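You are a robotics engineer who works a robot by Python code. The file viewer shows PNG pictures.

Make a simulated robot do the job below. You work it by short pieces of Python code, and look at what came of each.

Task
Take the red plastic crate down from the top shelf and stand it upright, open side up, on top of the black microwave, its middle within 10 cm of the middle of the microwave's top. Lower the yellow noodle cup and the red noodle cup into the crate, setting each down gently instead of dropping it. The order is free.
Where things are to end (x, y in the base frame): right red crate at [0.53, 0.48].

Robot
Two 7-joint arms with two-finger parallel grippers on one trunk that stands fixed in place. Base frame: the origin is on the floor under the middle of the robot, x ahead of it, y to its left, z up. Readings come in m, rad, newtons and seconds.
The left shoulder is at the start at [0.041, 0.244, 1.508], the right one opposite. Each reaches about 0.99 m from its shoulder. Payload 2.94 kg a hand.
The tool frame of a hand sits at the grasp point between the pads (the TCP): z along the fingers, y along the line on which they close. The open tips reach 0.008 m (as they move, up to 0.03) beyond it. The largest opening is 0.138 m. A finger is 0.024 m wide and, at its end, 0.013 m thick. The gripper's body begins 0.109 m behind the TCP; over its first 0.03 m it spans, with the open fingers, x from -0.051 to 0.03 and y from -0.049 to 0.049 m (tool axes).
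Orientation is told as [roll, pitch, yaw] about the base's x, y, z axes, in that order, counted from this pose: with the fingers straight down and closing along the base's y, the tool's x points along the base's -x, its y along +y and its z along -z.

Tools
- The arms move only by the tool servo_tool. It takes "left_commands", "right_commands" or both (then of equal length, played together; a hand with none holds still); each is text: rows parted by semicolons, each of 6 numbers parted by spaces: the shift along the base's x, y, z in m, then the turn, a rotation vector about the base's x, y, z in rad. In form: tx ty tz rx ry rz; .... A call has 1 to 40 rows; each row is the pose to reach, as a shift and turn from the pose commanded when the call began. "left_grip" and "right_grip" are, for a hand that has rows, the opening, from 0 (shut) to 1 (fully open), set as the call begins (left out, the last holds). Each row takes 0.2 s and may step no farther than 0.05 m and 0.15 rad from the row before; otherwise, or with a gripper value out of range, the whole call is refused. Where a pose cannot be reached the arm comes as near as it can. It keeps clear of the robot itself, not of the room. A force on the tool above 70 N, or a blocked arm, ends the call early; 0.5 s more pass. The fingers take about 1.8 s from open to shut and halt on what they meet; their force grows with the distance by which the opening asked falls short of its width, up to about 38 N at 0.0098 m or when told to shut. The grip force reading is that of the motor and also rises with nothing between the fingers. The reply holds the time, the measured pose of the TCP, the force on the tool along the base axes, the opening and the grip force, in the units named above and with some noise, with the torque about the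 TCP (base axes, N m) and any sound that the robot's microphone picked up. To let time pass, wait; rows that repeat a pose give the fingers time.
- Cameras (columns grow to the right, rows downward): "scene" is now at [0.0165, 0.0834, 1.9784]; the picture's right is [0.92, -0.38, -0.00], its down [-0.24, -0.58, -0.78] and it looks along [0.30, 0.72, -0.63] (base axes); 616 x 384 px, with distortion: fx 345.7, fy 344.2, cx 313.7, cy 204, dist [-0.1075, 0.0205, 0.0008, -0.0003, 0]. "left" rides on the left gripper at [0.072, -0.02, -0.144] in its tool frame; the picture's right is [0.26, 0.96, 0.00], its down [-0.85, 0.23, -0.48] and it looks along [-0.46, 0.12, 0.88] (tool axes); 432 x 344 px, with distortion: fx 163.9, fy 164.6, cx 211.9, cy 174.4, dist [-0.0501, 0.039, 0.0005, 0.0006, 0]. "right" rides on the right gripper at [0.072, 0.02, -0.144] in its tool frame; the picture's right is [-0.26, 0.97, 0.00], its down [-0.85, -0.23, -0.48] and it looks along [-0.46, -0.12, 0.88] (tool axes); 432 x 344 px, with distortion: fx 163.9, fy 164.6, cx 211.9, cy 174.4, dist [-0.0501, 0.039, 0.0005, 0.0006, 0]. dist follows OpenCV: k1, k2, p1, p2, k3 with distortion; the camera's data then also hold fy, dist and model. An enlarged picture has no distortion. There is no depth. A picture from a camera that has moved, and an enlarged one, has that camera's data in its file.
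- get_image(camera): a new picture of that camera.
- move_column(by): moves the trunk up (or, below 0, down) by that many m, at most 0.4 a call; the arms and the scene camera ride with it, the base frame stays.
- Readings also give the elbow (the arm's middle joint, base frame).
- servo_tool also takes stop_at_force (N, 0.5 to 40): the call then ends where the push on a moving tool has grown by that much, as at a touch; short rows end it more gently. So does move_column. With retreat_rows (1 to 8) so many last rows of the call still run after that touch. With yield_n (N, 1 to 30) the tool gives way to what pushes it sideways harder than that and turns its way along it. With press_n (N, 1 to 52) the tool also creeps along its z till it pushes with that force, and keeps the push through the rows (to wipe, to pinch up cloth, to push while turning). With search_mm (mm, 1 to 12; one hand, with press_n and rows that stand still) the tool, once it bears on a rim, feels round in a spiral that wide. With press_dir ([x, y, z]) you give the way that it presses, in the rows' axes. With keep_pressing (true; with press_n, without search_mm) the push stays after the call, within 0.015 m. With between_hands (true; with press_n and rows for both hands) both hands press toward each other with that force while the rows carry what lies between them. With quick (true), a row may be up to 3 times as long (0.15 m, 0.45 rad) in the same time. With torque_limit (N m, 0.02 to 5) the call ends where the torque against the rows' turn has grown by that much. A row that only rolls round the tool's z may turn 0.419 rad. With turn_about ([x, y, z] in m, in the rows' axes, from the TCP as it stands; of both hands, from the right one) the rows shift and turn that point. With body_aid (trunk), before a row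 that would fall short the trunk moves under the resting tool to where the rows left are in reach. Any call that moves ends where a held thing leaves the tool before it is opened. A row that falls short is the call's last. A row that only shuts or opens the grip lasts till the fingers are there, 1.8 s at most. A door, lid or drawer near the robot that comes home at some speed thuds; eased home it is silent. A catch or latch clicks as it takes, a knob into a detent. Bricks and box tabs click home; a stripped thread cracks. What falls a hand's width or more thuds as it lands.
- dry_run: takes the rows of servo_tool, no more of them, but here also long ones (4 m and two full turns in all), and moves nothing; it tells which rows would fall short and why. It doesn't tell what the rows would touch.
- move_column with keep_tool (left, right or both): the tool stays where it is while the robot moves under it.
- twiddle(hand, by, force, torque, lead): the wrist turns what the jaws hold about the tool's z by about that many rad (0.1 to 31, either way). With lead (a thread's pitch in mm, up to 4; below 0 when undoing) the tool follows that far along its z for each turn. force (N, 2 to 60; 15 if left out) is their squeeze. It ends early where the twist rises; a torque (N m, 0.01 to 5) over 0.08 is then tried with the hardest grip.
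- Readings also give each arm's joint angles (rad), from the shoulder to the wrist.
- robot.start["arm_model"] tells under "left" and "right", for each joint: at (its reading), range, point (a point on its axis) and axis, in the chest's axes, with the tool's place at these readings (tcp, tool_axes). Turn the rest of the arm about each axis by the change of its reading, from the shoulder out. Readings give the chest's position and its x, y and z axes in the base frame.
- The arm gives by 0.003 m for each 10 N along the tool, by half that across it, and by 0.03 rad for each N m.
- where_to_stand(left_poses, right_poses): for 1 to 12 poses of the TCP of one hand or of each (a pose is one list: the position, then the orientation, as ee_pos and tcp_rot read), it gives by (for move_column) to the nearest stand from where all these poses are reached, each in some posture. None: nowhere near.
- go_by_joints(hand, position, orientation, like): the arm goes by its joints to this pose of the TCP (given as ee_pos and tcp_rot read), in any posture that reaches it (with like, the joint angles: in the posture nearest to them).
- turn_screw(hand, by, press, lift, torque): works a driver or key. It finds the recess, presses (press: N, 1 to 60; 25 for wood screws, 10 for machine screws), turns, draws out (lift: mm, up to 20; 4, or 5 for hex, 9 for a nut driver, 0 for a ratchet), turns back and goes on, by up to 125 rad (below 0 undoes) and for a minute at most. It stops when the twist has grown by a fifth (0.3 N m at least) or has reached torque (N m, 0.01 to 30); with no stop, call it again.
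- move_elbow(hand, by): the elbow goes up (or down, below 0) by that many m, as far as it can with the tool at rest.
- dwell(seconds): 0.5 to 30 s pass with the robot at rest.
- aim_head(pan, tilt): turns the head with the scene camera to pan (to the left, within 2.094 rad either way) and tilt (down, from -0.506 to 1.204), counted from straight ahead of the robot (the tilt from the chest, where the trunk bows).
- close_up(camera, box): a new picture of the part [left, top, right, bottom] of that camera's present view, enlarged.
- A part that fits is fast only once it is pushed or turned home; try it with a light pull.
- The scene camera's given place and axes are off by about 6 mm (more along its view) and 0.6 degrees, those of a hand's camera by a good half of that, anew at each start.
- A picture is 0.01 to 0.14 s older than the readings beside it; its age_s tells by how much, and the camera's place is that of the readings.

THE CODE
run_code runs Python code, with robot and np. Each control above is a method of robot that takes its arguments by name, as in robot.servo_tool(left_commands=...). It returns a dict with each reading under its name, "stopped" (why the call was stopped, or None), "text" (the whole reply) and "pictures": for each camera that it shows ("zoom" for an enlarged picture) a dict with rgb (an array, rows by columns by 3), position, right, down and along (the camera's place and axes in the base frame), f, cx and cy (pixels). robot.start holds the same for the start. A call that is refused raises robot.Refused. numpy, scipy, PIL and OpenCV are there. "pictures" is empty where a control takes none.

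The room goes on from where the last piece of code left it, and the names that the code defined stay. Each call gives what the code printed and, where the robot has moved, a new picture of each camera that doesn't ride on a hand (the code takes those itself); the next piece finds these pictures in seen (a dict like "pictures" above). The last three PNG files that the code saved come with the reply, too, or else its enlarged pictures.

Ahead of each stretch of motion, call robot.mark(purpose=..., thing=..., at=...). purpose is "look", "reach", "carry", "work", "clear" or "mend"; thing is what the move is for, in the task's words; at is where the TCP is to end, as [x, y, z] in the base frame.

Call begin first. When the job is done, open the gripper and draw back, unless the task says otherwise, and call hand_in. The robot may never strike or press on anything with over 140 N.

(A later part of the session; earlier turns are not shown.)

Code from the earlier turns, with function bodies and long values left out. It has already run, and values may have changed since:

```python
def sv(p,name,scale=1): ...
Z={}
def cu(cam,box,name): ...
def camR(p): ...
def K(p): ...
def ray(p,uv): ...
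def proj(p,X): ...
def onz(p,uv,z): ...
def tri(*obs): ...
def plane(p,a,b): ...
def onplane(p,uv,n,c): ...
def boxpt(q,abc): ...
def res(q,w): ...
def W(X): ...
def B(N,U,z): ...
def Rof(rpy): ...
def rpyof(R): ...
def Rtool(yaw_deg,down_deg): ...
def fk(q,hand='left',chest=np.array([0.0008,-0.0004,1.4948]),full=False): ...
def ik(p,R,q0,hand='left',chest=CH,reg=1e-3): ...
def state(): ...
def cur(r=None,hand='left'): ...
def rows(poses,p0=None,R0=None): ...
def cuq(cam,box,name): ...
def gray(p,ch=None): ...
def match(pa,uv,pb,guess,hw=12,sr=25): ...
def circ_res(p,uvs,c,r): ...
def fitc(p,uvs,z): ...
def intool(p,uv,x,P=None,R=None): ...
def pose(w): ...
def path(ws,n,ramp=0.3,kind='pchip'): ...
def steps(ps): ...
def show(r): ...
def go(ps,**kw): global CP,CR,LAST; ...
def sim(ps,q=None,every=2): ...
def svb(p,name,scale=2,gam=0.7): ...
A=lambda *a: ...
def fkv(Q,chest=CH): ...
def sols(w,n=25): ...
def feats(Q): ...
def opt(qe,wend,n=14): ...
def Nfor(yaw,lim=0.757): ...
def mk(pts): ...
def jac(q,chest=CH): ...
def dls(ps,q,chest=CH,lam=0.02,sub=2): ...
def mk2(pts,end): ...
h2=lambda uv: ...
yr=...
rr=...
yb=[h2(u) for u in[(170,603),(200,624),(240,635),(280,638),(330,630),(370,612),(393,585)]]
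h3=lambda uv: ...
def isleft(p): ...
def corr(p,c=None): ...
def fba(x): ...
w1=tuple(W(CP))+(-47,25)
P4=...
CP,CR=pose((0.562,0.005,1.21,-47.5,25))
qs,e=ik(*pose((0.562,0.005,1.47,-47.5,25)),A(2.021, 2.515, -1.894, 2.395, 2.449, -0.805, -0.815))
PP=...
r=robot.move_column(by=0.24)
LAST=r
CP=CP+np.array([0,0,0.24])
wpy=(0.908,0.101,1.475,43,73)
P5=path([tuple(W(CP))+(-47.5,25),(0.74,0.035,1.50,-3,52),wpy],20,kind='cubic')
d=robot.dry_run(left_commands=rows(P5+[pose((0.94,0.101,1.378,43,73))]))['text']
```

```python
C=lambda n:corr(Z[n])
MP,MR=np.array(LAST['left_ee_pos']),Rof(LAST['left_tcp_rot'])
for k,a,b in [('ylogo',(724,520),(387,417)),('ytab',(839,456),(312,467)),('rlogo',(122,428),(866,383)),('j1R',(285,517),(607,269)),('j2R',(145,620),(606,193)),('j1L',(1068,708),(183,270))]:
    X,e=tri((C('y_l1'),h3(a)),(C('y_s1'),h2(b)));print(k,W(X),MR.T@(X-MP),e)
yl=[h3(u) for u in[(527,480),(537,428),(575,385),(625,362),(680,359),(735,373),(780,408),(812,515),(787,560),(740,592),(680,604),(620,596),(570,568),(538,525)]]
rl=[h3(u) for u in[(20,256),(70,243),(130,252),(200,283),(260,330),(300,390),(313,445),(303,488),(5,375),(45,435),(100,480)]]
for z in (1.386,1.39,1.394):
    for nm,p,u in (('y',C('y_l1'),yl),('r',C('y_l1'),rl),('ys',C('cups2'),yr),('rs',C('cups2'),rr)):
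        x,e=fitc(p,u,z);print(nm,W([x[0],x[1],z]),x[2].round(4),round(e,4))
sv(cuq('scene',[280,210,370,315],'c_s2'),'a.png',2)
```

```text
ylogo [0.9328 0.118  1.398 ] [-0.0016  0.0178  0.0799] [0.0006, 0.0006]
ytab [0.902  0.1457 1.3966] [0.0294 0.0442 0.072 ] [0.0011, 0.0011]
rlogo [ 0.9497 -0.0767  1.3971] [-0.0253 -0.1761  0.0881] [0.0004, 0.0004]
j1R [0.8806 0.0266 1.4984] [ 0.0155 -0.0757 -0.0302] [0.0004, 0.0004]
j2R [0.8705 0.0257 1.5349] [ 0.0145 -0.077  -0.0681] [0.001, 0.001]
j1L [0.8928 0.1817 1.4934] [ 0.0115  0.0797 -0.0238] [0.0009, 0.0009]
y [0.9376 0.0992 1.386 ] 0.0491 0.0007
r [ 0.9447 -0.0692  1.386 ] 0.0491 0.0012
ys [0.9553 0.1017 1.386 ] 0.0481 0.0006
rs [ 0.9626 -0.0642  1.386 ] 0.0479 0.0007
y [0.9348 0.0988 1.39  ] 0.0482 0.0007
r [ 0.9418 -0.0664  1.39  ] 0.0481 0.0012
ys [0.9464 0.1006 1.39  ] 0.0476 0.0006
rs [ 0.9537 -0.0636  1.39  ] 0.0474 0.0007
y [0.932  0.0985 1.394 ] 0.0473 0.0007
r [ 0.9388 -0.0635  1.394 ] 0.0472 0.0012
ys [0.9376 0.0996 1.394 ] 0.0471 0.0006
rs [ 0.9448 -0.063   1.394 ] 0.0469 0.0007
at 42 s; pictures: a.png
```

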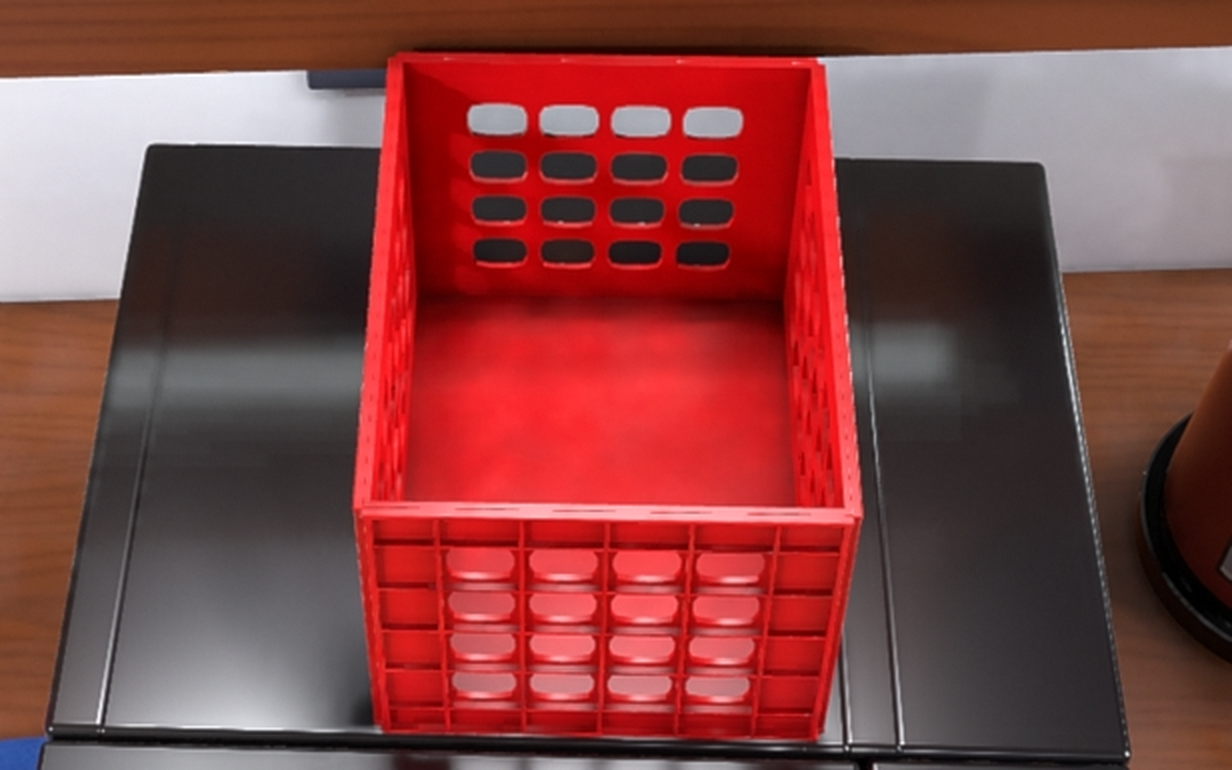

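```python
cin=np.array([W(onz(C('c_s2'),h2(uv),1.213)) for uv in [(404,63),(811,68),(843,509),(372,501)]]);print(cin,cin.mean(0))
cin2=np.array([W(onz(C('h_s4'),h2(uv),1.213)) for uv in [(465,148),(769,152),(795,438)]]);print(cin2)
wgy=(0.9315,0.098,1.393,43,73)
r=go(path([wpy,wgy],8,ramp=0.5))
svb(cuq('left',[70,40,380,300],'y_l2'),'a.png',2,0.85)
if not r['stopped'] and np.linalg.norm(r['left_force'])<3:
    r=go([(CP,CR)],left_grip=0.090/0.138)
    svb(cuq('left',[70,40,380,300],'y_l3'),'b.png',3,0.85)
    svb(cuq('scene',[235,100,335,185],'y_s3'),'c.png',2,0.85)
```

```text
[[ 0.7865  0.0452  1.213 ]
 [ 0.777  -0.1314  1.213 ]
 [ 0.558  -0.1186  1.213 ]
 [ 0.5678  0.0569  1.213 ]] [ 0.6723 -0.037   1.213 ]
[[ 0.7874  0.0459  1.213 ]
 [ 0.7769 -0.1324  1.213 ]
 [ 0.5578 -0.1192  1.213 ]]
t 43.9 stopped None | W [0.932  0.0983 1.3933] rpy [  0.1719 -17.0168  42.8572] F [ 0.3523 -0.3548 -0.4   ] T [-0.0001 -0.0283  0.01  ] w 0.127 g 0.0 q [1.084, 1.511, -0.984, 1.262, 1.468, -1.424, 0.771] elbow [0.5472 0.2826 1.6027] chest [-0.0, -0.0006, 1.5441]
  > left joints allow a turn about the tool's z of: [3.665, -2.094]
t 44.8 stopped None | W [0.9316 0.0981 1.3928] rpy [  0.1719 -17.0168  42.8572] F [-0.0005 -0.1414  0.3   ] T [-0.014   0.0425 -0.01  ] w 0.0905 g 0.9 q [1.082, 1.513, -0.984, 1.265, 1.468, -1.422, 0.773] elbow [0.5468 0.2837 1.6001] chest [-0.0, -0.0007, 1.5441]
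  > left joints allow a turn about the tool's z of: [3.665, -2.094]
at 45 s; pictures: scene, a.png, b.png, c.png
```

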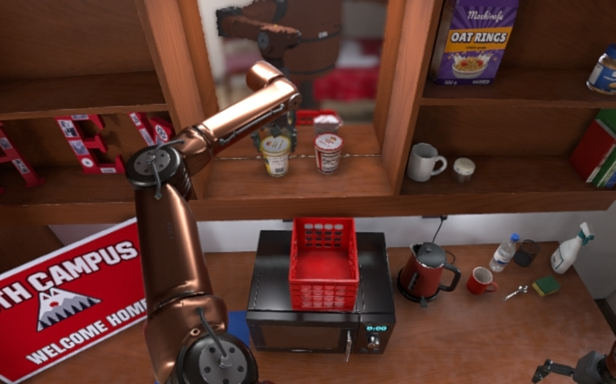

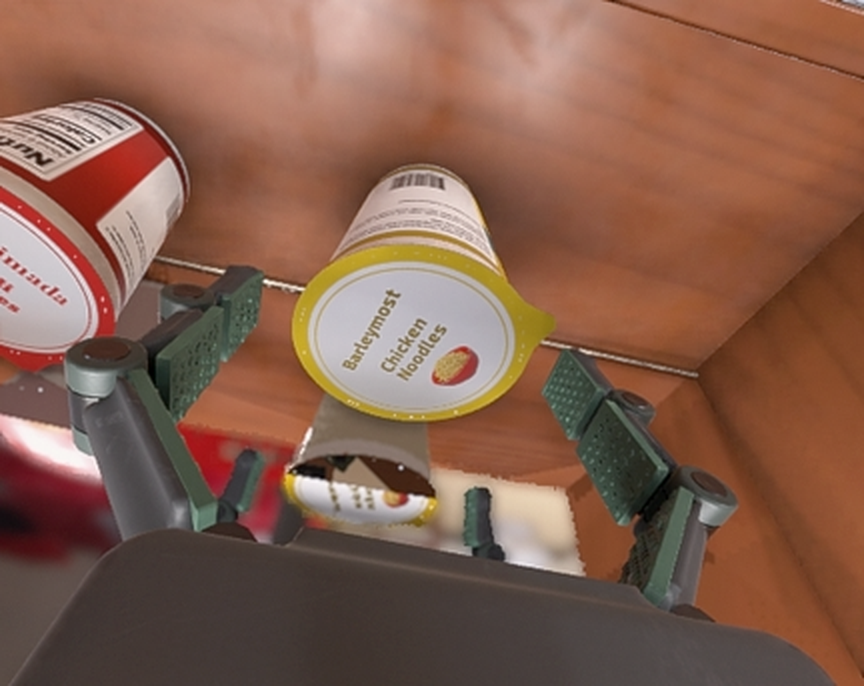

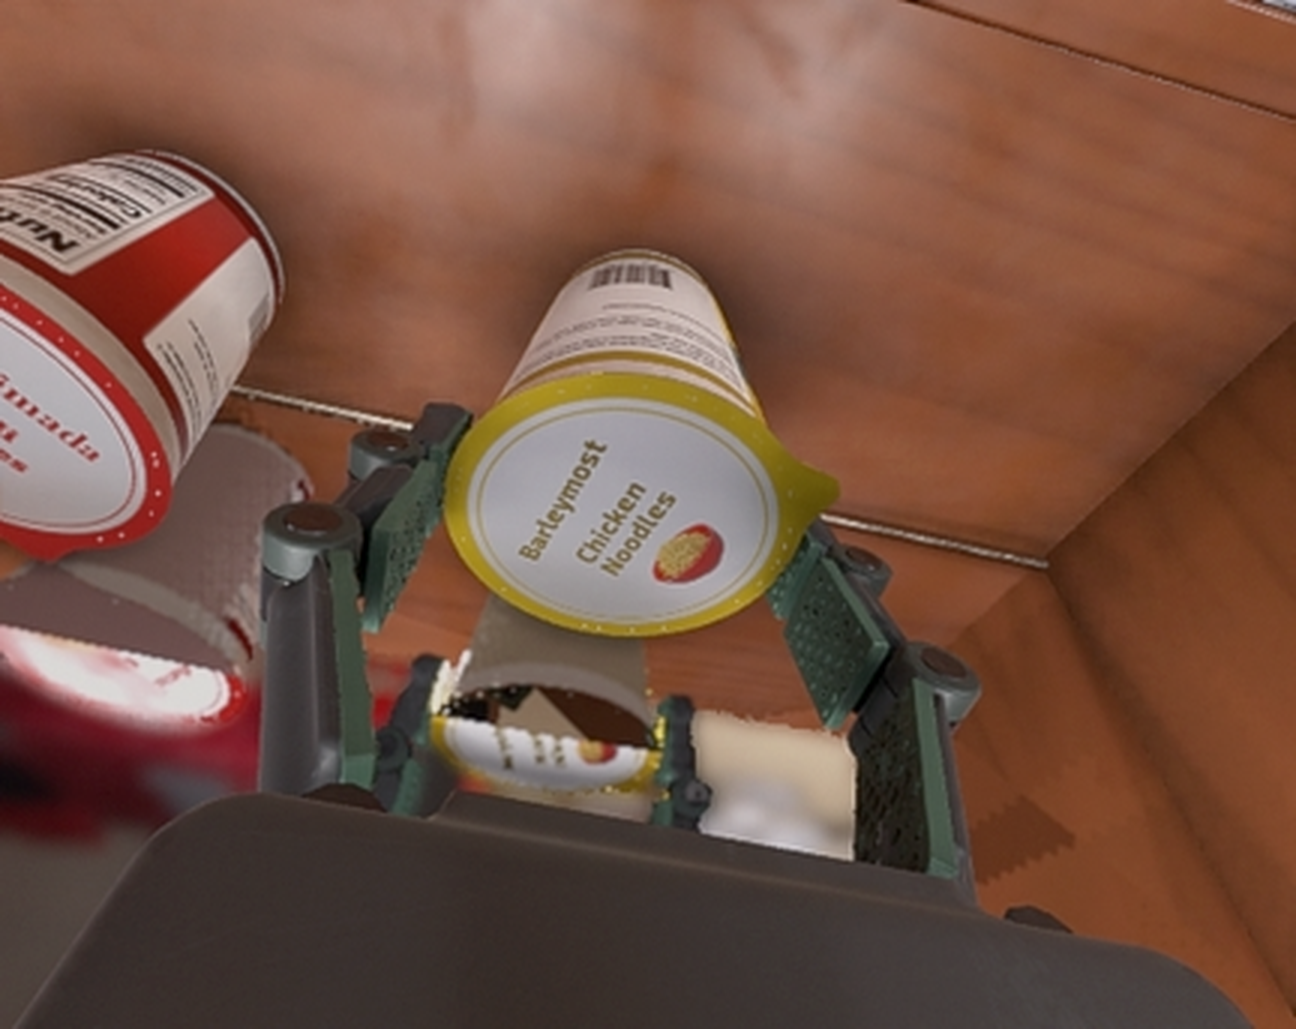

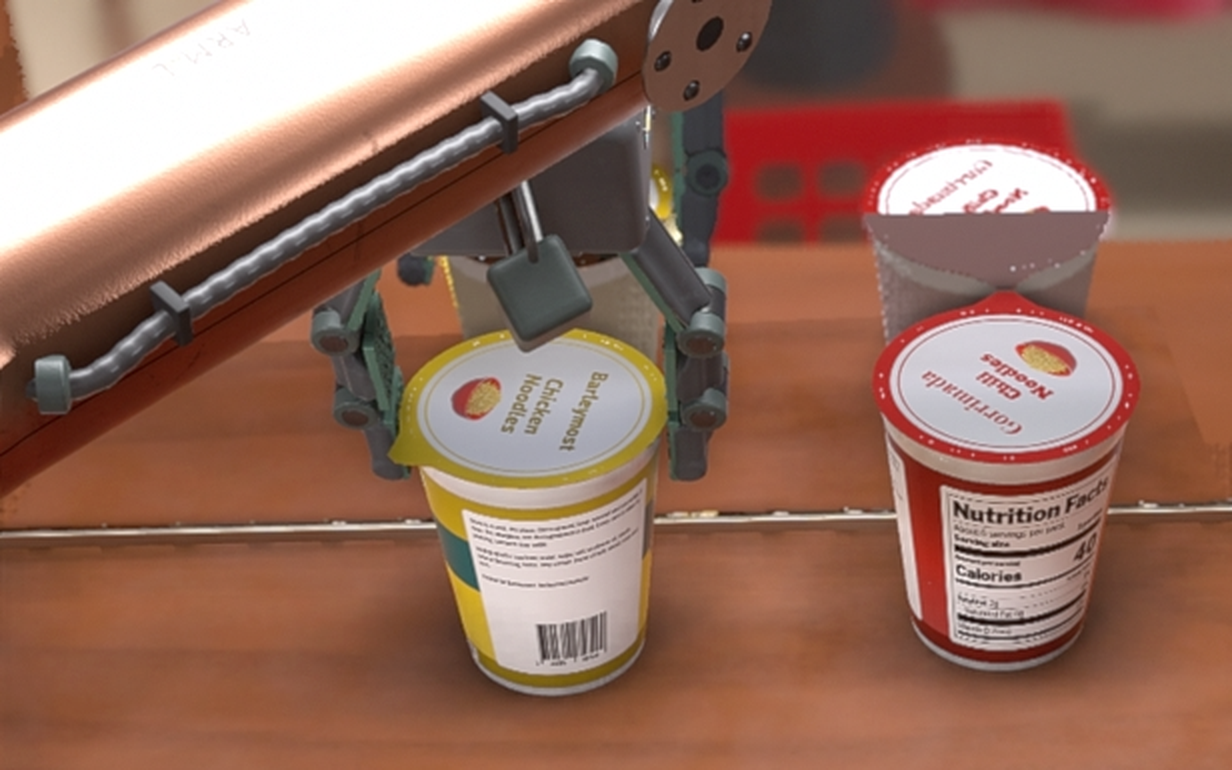

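```python
r=go([(CP,CR)],left_grip=0.086/0.138)
svb(cuq('left',[70,40,380,300],'y_l4'),'b.png',3,0.85)
svb(cuq('scene',[235,100,335,185],'y_s4'),'c.png',2,0.85)
```

```text
t 45.9 stopped None | W [0.9322 0.098  1.393 ] rpy [  0.1719 -17.0168  42.8572] F [ 0.918  -0.3568 -0.8   ] T [ 0.0213  0.0211 -0.03  ] w 0.0905 g 12.5 q [1.084, 1.511, -0.984, 1.262, 1.466, -1.424, 0.77] elbow [0.5485 0.2833 1.5988] chest [0.0001, -0.0006, 1.5441]
  > left joints allow a turn about the tool's z of: [3.665, -2.094]
at 46 s; pictures: scene, b.png, c.png
```

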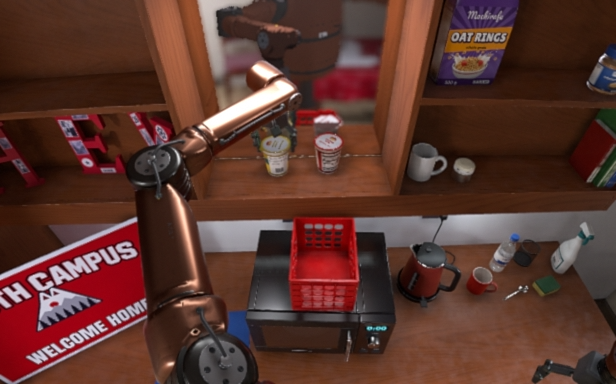

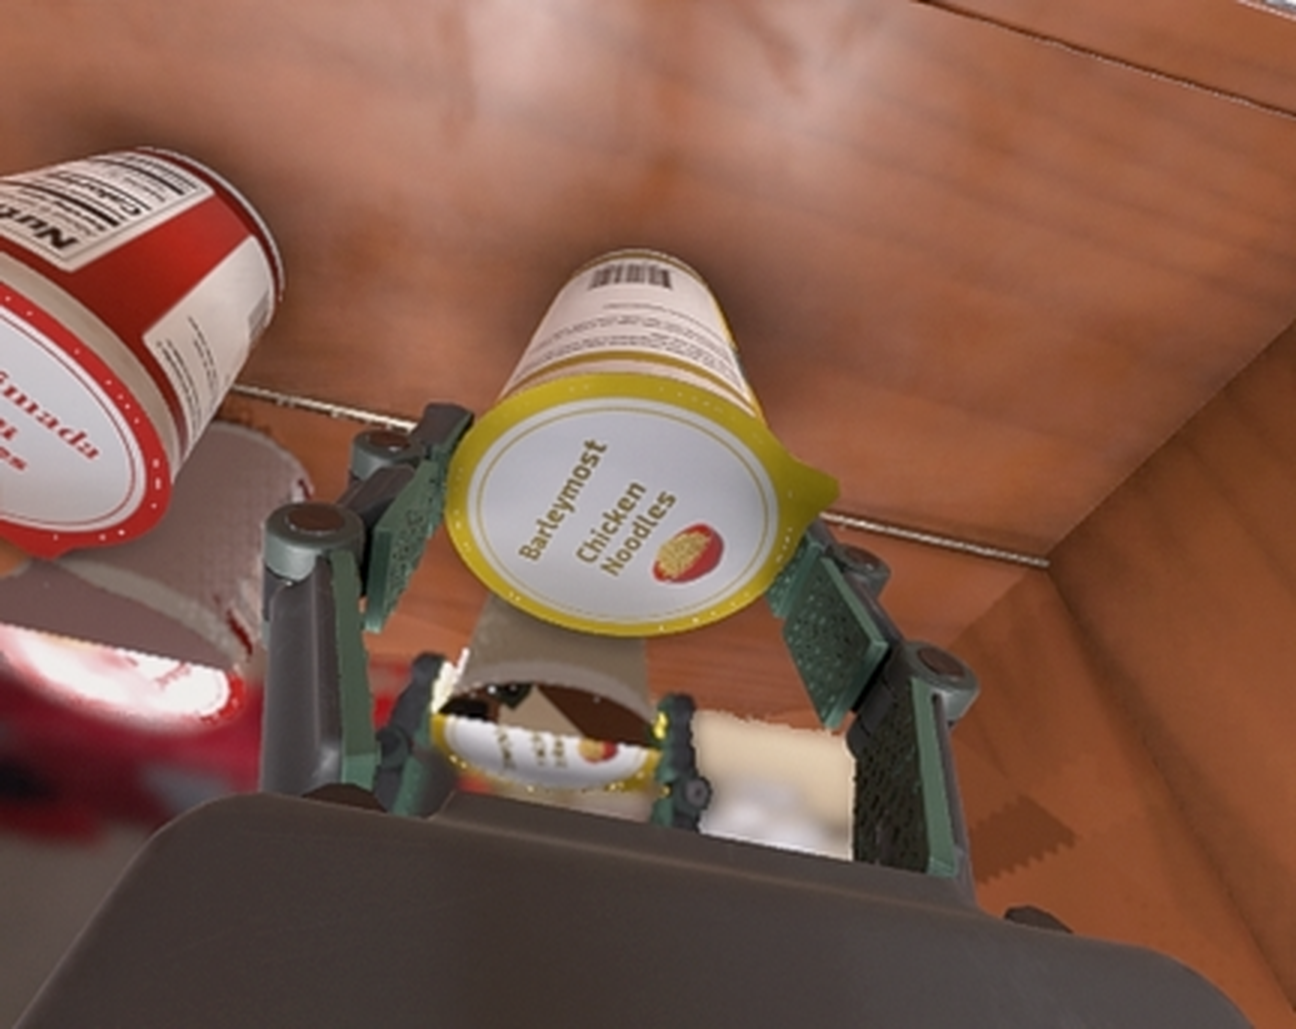

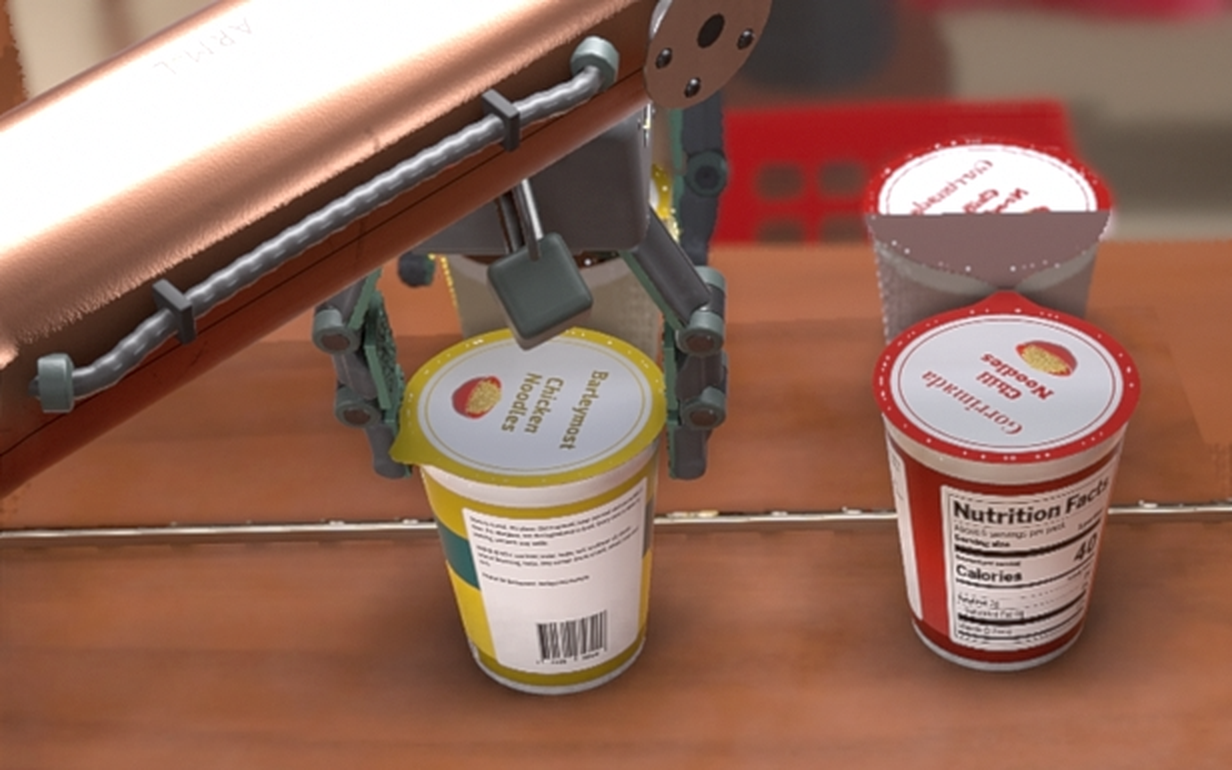

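```python
why=(0.7265,-0.040,1.345,42,73)
P6=path([wgy,(0.918,0.097,1.422,43,73),(0.83,0.055,1.432,42.6,73),(0.745,-0.022,1.412,42.2,73),(0.7275,-0.039,1.375,42,73),why],22,ramp=0.3);print(steps(P6))
print(np.array([W(p) for p,R in P6]).round(3))
d=robot.dry_run(left_commands=rows(P6+[pose((0.7265,-0.04,1.14,42,73))]))['text'];print(d)
if d.startswith('every'):
    robot.mark(purpose='carry',thing='yellow noodle cup',at=list(B(0.7265,-0.04,1.148)))
    r=go(P6)
    svb(cuq('left',[60,10,380,280],'y_l5'),'b.png',3,0.85)
    svb(cuq('scene',[270,170,380,315],'y_s5'),'c.png',2,0.85)
```

```text
(np.float64(0.021559090329406245), 0.0018271607129957128)
[[ 0.931  0.098  1.396]
 [ 0.929  0.098  1.403]
 [ 0.924  0.098  1.414]
 [ 0.917  0.097  1.422]
 [ 0.906  0.094  1.425]
 [ 0.891  0.088  1.428]
 [ 0.872  0.079  1.43 ]
 [ 0.853  0.069  1.431]
 [ 0.836  0.059  1.432]
 [ 0.82   0.048  1.432]
 [ 0.805  0.036  1.43 ]
 [ 0.79   0.023  1.428]
 [ 0.776  0.009  1.425]
 [ 0.763 -0.005  1.421]
 [ 0.751 -0.016  1.415]
 [ 0.741 -0.026  1.409]
 [ 0.733 -0.034  1.394]
 [ 0.728 -0.039  1.378]
 [ 0.727 -0.04   1.365]
 [ 0.727 -0.04   1.354]
 [ 0.727 -0.04   1.347]
 [ 0.726 -0.04   1.345]]
every row is in reach
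t 50.9 stopped None | W [ 0.7254 -0.0388  1.3448] rpy [ -0.2292 -16.9023  42.0551] F [ 0.4947 -0.0724 -1.3   ] T [-0.0069  0.0495 -0.02  ] w 0.0905 g 12.4 q [1.023, 1.578, -1.007, 2.053, 1.381, -1.438, 1.494] elbow [0.5364 0.3059 1.6037] chest [0.001, -0.0001, 1.5441]
  > left joints allow a turn about the tool's z of: [4.363, -1.396]
at 51 s; pictures: scene, b.png, c.png
```

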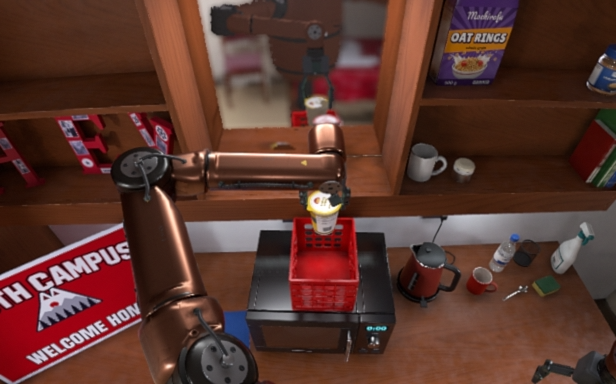

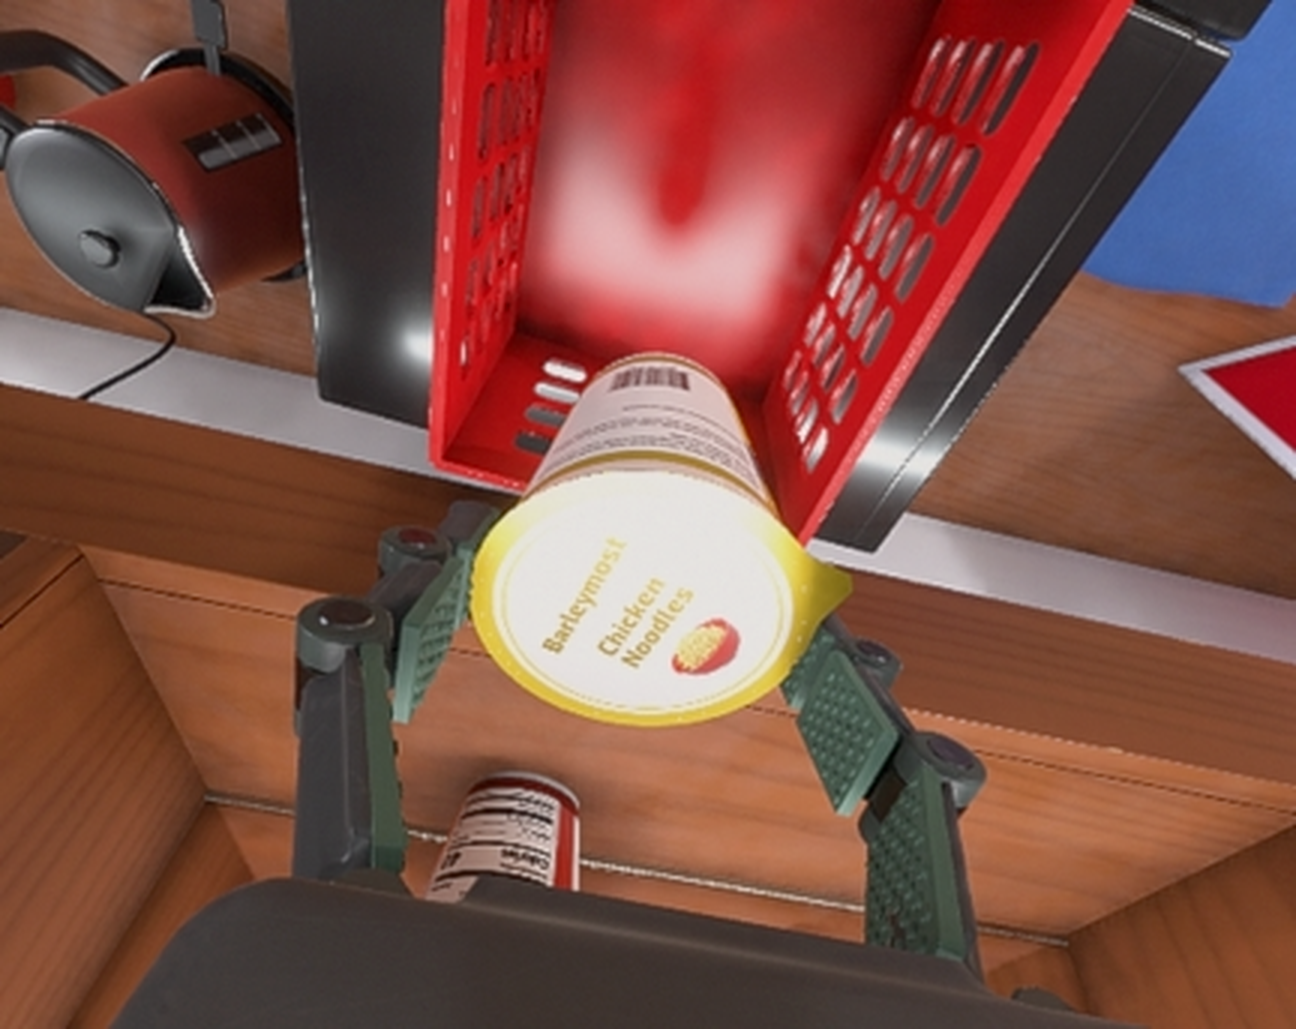

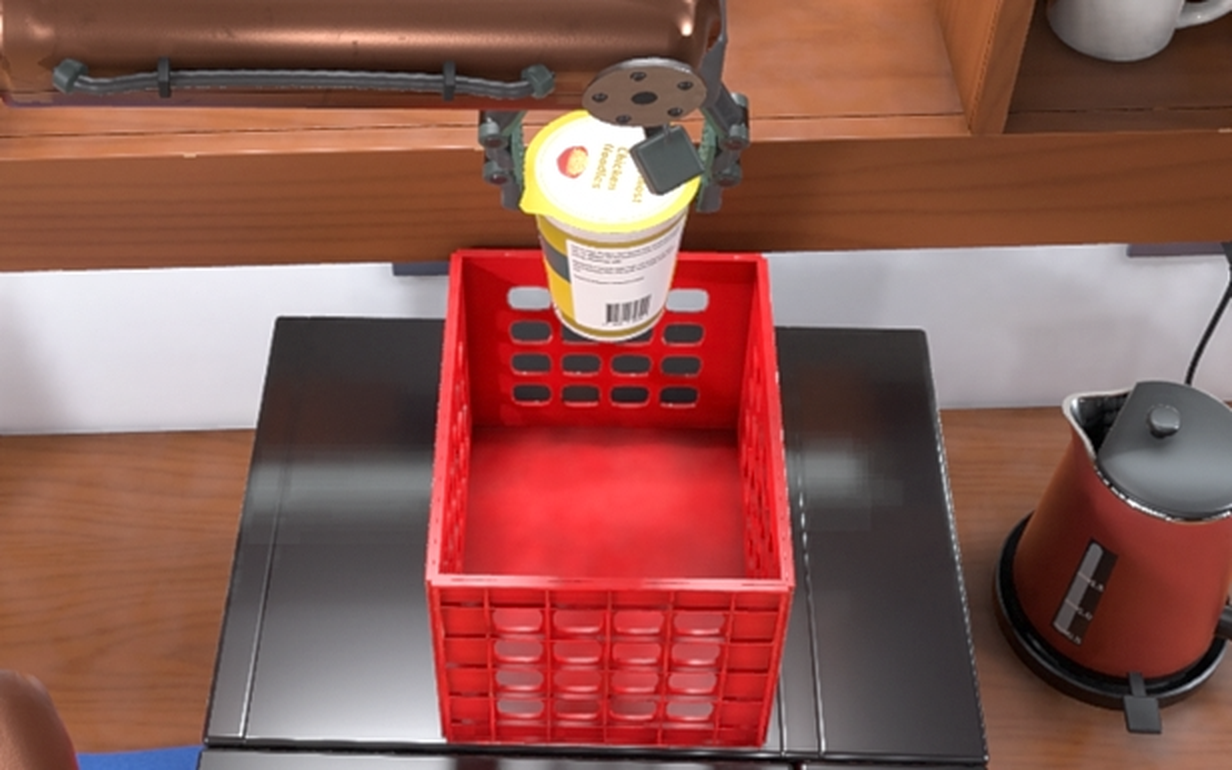

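```python
MP,MR=np.array(LAST['left_ee_pos']),Rof(LAST['left_tcp_rot'])
X,e=tri((C('y_l5'),h3((443,459))),(C('c_s2'),h2((811,68))));print('back R in',W(X),e)
zr=X[2]
for uv in [(443,459),(520,482),(800,532),(1110,20),(468,10)]: print(W(onz(C('y_l5'),h3(uv),zr)))
X,e=tri((C('y_l5'),h3((515,330))),(C('c_s2'),h2((782,301))));print('floor back R',W(X),e)
X,e=tri((C('y_l5'),h3((706,647))),(C('y_s5'),h2((572,162))));print('logo',W(X),W(X-MP),e)
X,e=tri((C('y_l4'),h3((688,554))),(C('y_s4'),h2((477,397))));print('logo before',W(X),W(X)-A(.9322,.098,1.393),e)
X,e=tri((C('y_l5'),h3((649,379))),(C('y_s5'),h2((627,310))));print('barcode',W(X),W(X-MP),e)
X,e=tri((C('y_l4'),h3((631,276))),(C('y_s4'),h2((571,636))));print('barcode before',W(X),W(X)-A(.9322,.098,1.393),e)
for z in (1.285,1.29,1.295):
    x,e=fitc(C('cups2'),yb,z);print(W([x[0],x[1],z]))
```

```text
back R in [ 0.7777 -0.1312  1.2118] [0.0005, 0.0005]
[ 0.7773 -0.1307  1.2118]
[ 0.7808 -0.0936  1.2118]
[0.7748 0.0457 1.2118]
[0.5875 0.06   1.2118]
[ 0.6217 -0.1223  1.2118]
floor back R [ 0.7773 -0.1306  1.0432] [0.0, 0.0]
logo [ 0.7311 -0.0179  1.3476] [0.0057 0.0209 0.0028] [0.0003, 0.0003]
logo before [0.9281 0.1193 1.4019] [-0.0041  0.0213  0.0089] [0.0003, 0.0003]
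barcode [ 0.6925 -0.0468  1.2718] [-0.0329 -0.008  -0.073 ] [0.0004, 0.0004]
barcode before [0.8953 0.0924 1.3227] [-0.0369 -0.0056 -0.0703] [0.0002, 0.0002]
[0.9423 0.1    1.285 ]
[0.9336 0.099  1.29  ]
[0.925 0.098 1.295]
at 51 s; pictures: none, as the robot has not moved
```

```python
nrm=lambda n,uv:(h3(uv)-A(Z[n]['cx'],Z[n]['cy']))/Z[n]['f']
sl=[nrm('y_l5',(706,647))-nrm('y_l4',(688,554)),nrm('y_l5',(649,379))-nrm('y_l4',(631,276))];print('slip',sl)
if np.abs(sl).max()<0.015:
    r=go(path([why,(0.7265,-0.040,1.157,42,73)],13,ramp=0.45))
    if not r['stopped'] and np.linalg.norm(r['left_force'])<3.5:
        r=go([pose((0.7265,-0.040,1.157-0.0012*i,42,73)) for i in range(1,18)],stop_at_force=2.0)
    svb(cuq('left',[60,10,380,280],'y_l6'),'b.png',3,0.85)
    svb(cuq('scene',[270,190,380,315],'y_s6'),'c.png',2,0.85)
```

```text
slip [array([0.0004, 0.0001]), array([-0.0027,  0.0012])]
t 53.9 stopped None | W [ 0.7268 -0.0404  1.1569] rpy [ -0.1719 -17.0741  42.1124] F [ 0.3568  0.918  -0.7   ] T [-0.0424  0.0143 -0.01  ] w 0.0905 g 12.8 q [0.784, 1.403, -1.175, 1.953, 1.035, -1.182, 1.614] elbow [0.5497 0.2869 1.5181] chest [0.0011, 0.0001, 1.5421]
  > left joints allow a turn about the tool's z of: [4.712, -3.316]
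t 56.9 stopped stopped in row 13 (left hand): the force on the tool changed by as much as was asked; the commanded pose now lies on the row's line, as far along as the tool got | W [ 0.7245 -0.0401  1.1466] rpy [ -0.0573 -17.0741  42.1124] F [-0.4223  0.5672 -1.5   ] T [-0.0354 -0.0211  0.02  ] w 0.0905 g 12.1 q [0.77, 1.388, -1.178, 1.937, 1.016, -1.169, 1.618] elbow [0.5486 0.2913 1.5115] chest [0.0012, 0.0002, 1.542]
  > left joints allow a turn about the tool's z of: [4.712, -3.316]
  > stopped in row 13 (left hand): the force on the tool changed by as much as was asked; the commanded pose now lies on the row's line, as far along as the tool got
at 57 s; pictures: scene, b.png, c.png
```

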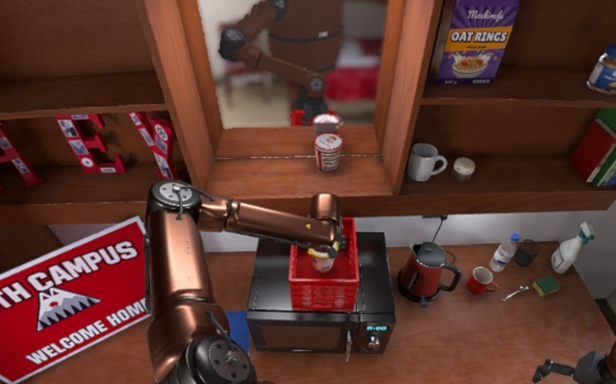

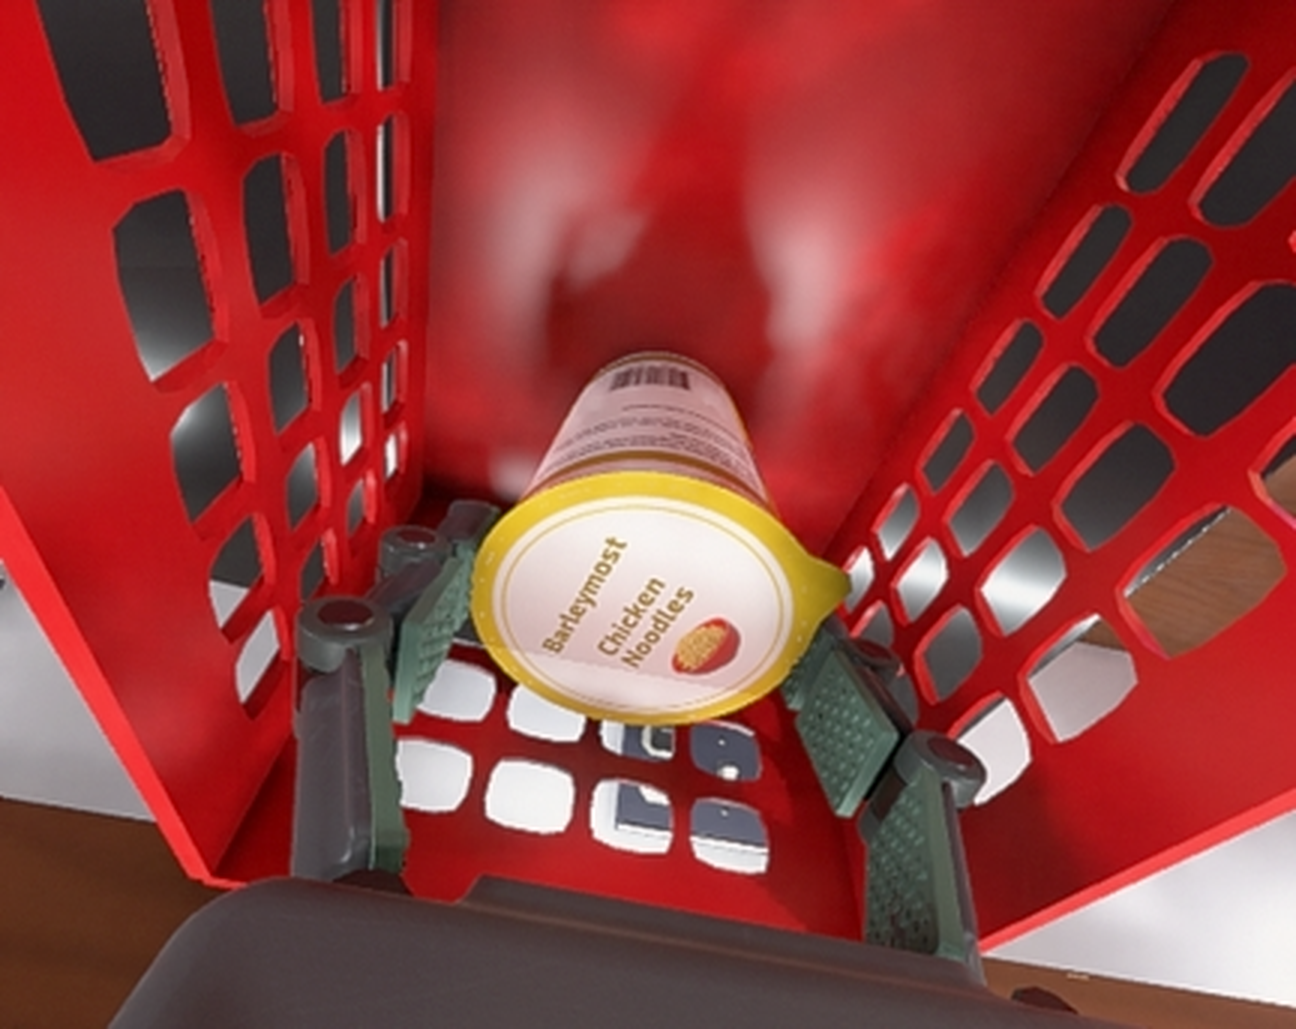

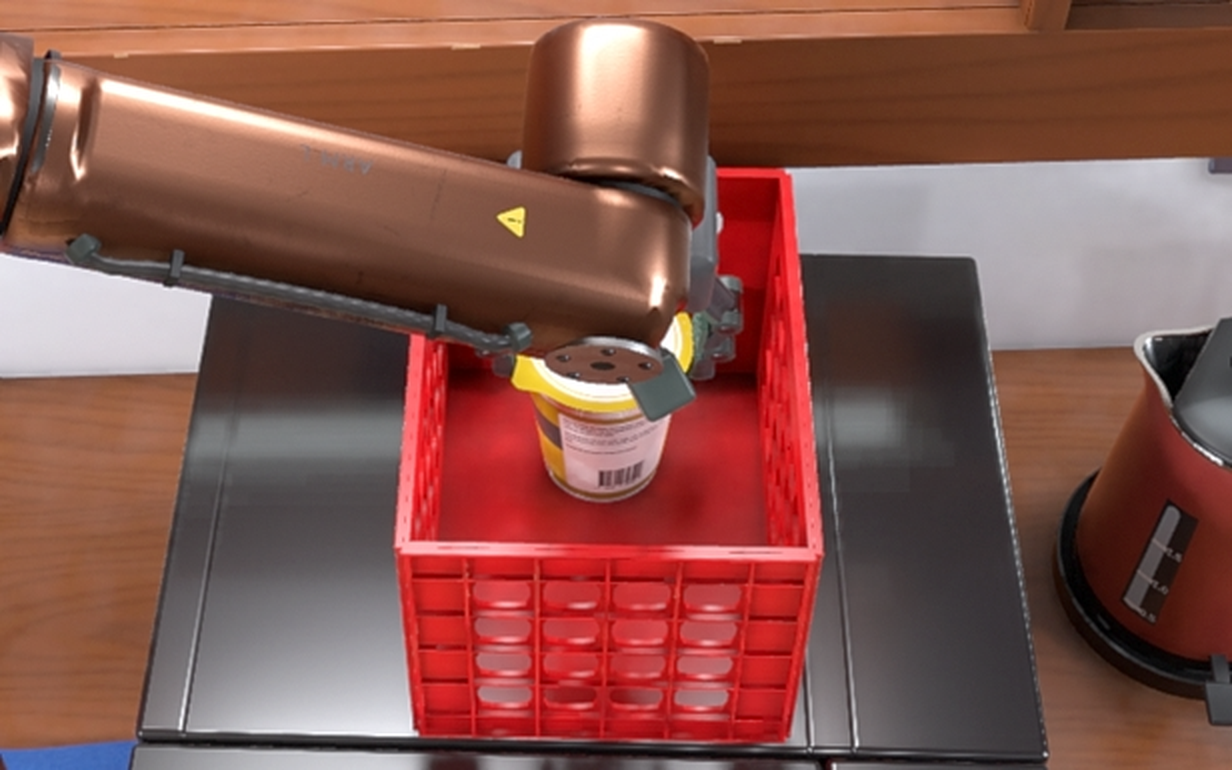

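```python
CP,CR=pose((0.7265,-0.040,1.1466,42,73))
r=go([pose((0.7265,-0.040,1.1456,42,73))]*3)
```

```text
t 57.8 stopped None | W [ 0.7239 -0.0403  1.1465] rpy [  0.0573 -17.3033  41.9978] F [-0.6381 -0.4928  0.5   ] T [ 0.0423 -0.0284 -0.04  ] w 0.0905 g 12.1 q [0.77, 1.388, -1.18, 1.939, 1.012, -1.171, 1.62] elbow [0.5486 0.2913 1.5115] chest [0.0011, -0.0001, 1.5421]
  > left joints allow a turn about the tool's z of: [4.712, -3.316]
at 58 s; pictures: scene
```

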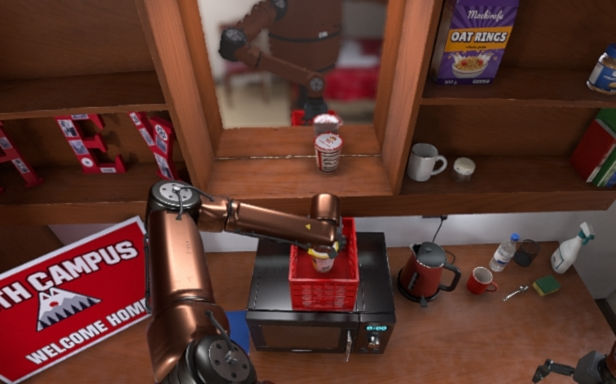

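```python
robot.mark(purpose='clear',thing='yellow noodle cup',at=list(B(0.7265,-0.04,1.146)))
r=go([(CP,CR)],left_grip=0.115/0.138)
svb(cuq('left',[60,10,380,280],'y_l7'),'a.png',2,0.85)
wpr=(0.919,-0.062,1.458,42,73);wgr=(0.9385,-0.062,1.393,42,73)
P7=path([(0.7265,-0.040,1.1456,42,73),(0.728,-0.040,1.27,42,73),(0.775,-0.047,1.40,42,73),(0.855,-0.058,1.46,42,73),wpr],20);print(steps(P7))
d=robot.dry_run(left_commands=rows(P7+[pose(wgr)]))['text'];print(d)
if d.startswith('every') and r['left_gripper_width']>0.11:
    robot.mark(purpose='reach',thing='red noodle cup',at=list(B(*wgr[:3])))
    r=go(P7)
    svb(cuq('left',[70,40,350,260],'r_l1'),'b.png',3,0.85)
    svb(cuq('scene',[280,210,370,315],'c_s3'),'c.png',2,0.85)
```

```text
t 58.5 stopped None | W [ 0.726  -0.0394  1.1449] rpy [  0.0573 -17.3033  41.9978] F [ 0.4238 -0.1429 -0.8   ] T [0.     0.0141 0.02  ] w 0.1144 g 0.0 q [0.768, 1.384, -1.18, 1.936, 1.011, -1.169, 1.62] elbow [0.5492 0.2867 1.5123] chest [0.001, 0.0, 1.5421]
  > left joints allow a turn about the tool's z of: [4.712, -3.316]
(np.float64(0.030382012091647665), 0.0)
every row is in reach
t 63.6 stopped None | W [ 0.9178 -0.0617  1.456 ] rpy [  0.0573 -17.3033  41.9978] F [0.5682 0.7051 0.1   ] T [ 0.0212 -0.0071  0.02  ] w 0.1144 g 0.1 q [1.353, 1.21, -1.0, 1.089, 1.328, -1.621, 0.874] elbow [0.5721 0.1625 1.6054] chest [0.0011, -0.0001, 1.5421]
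  > left joints allow a turn about the tool's z of: [3.84, -2.094]
at 64 s; pictures: scene, a.png, b.png, c.png
```

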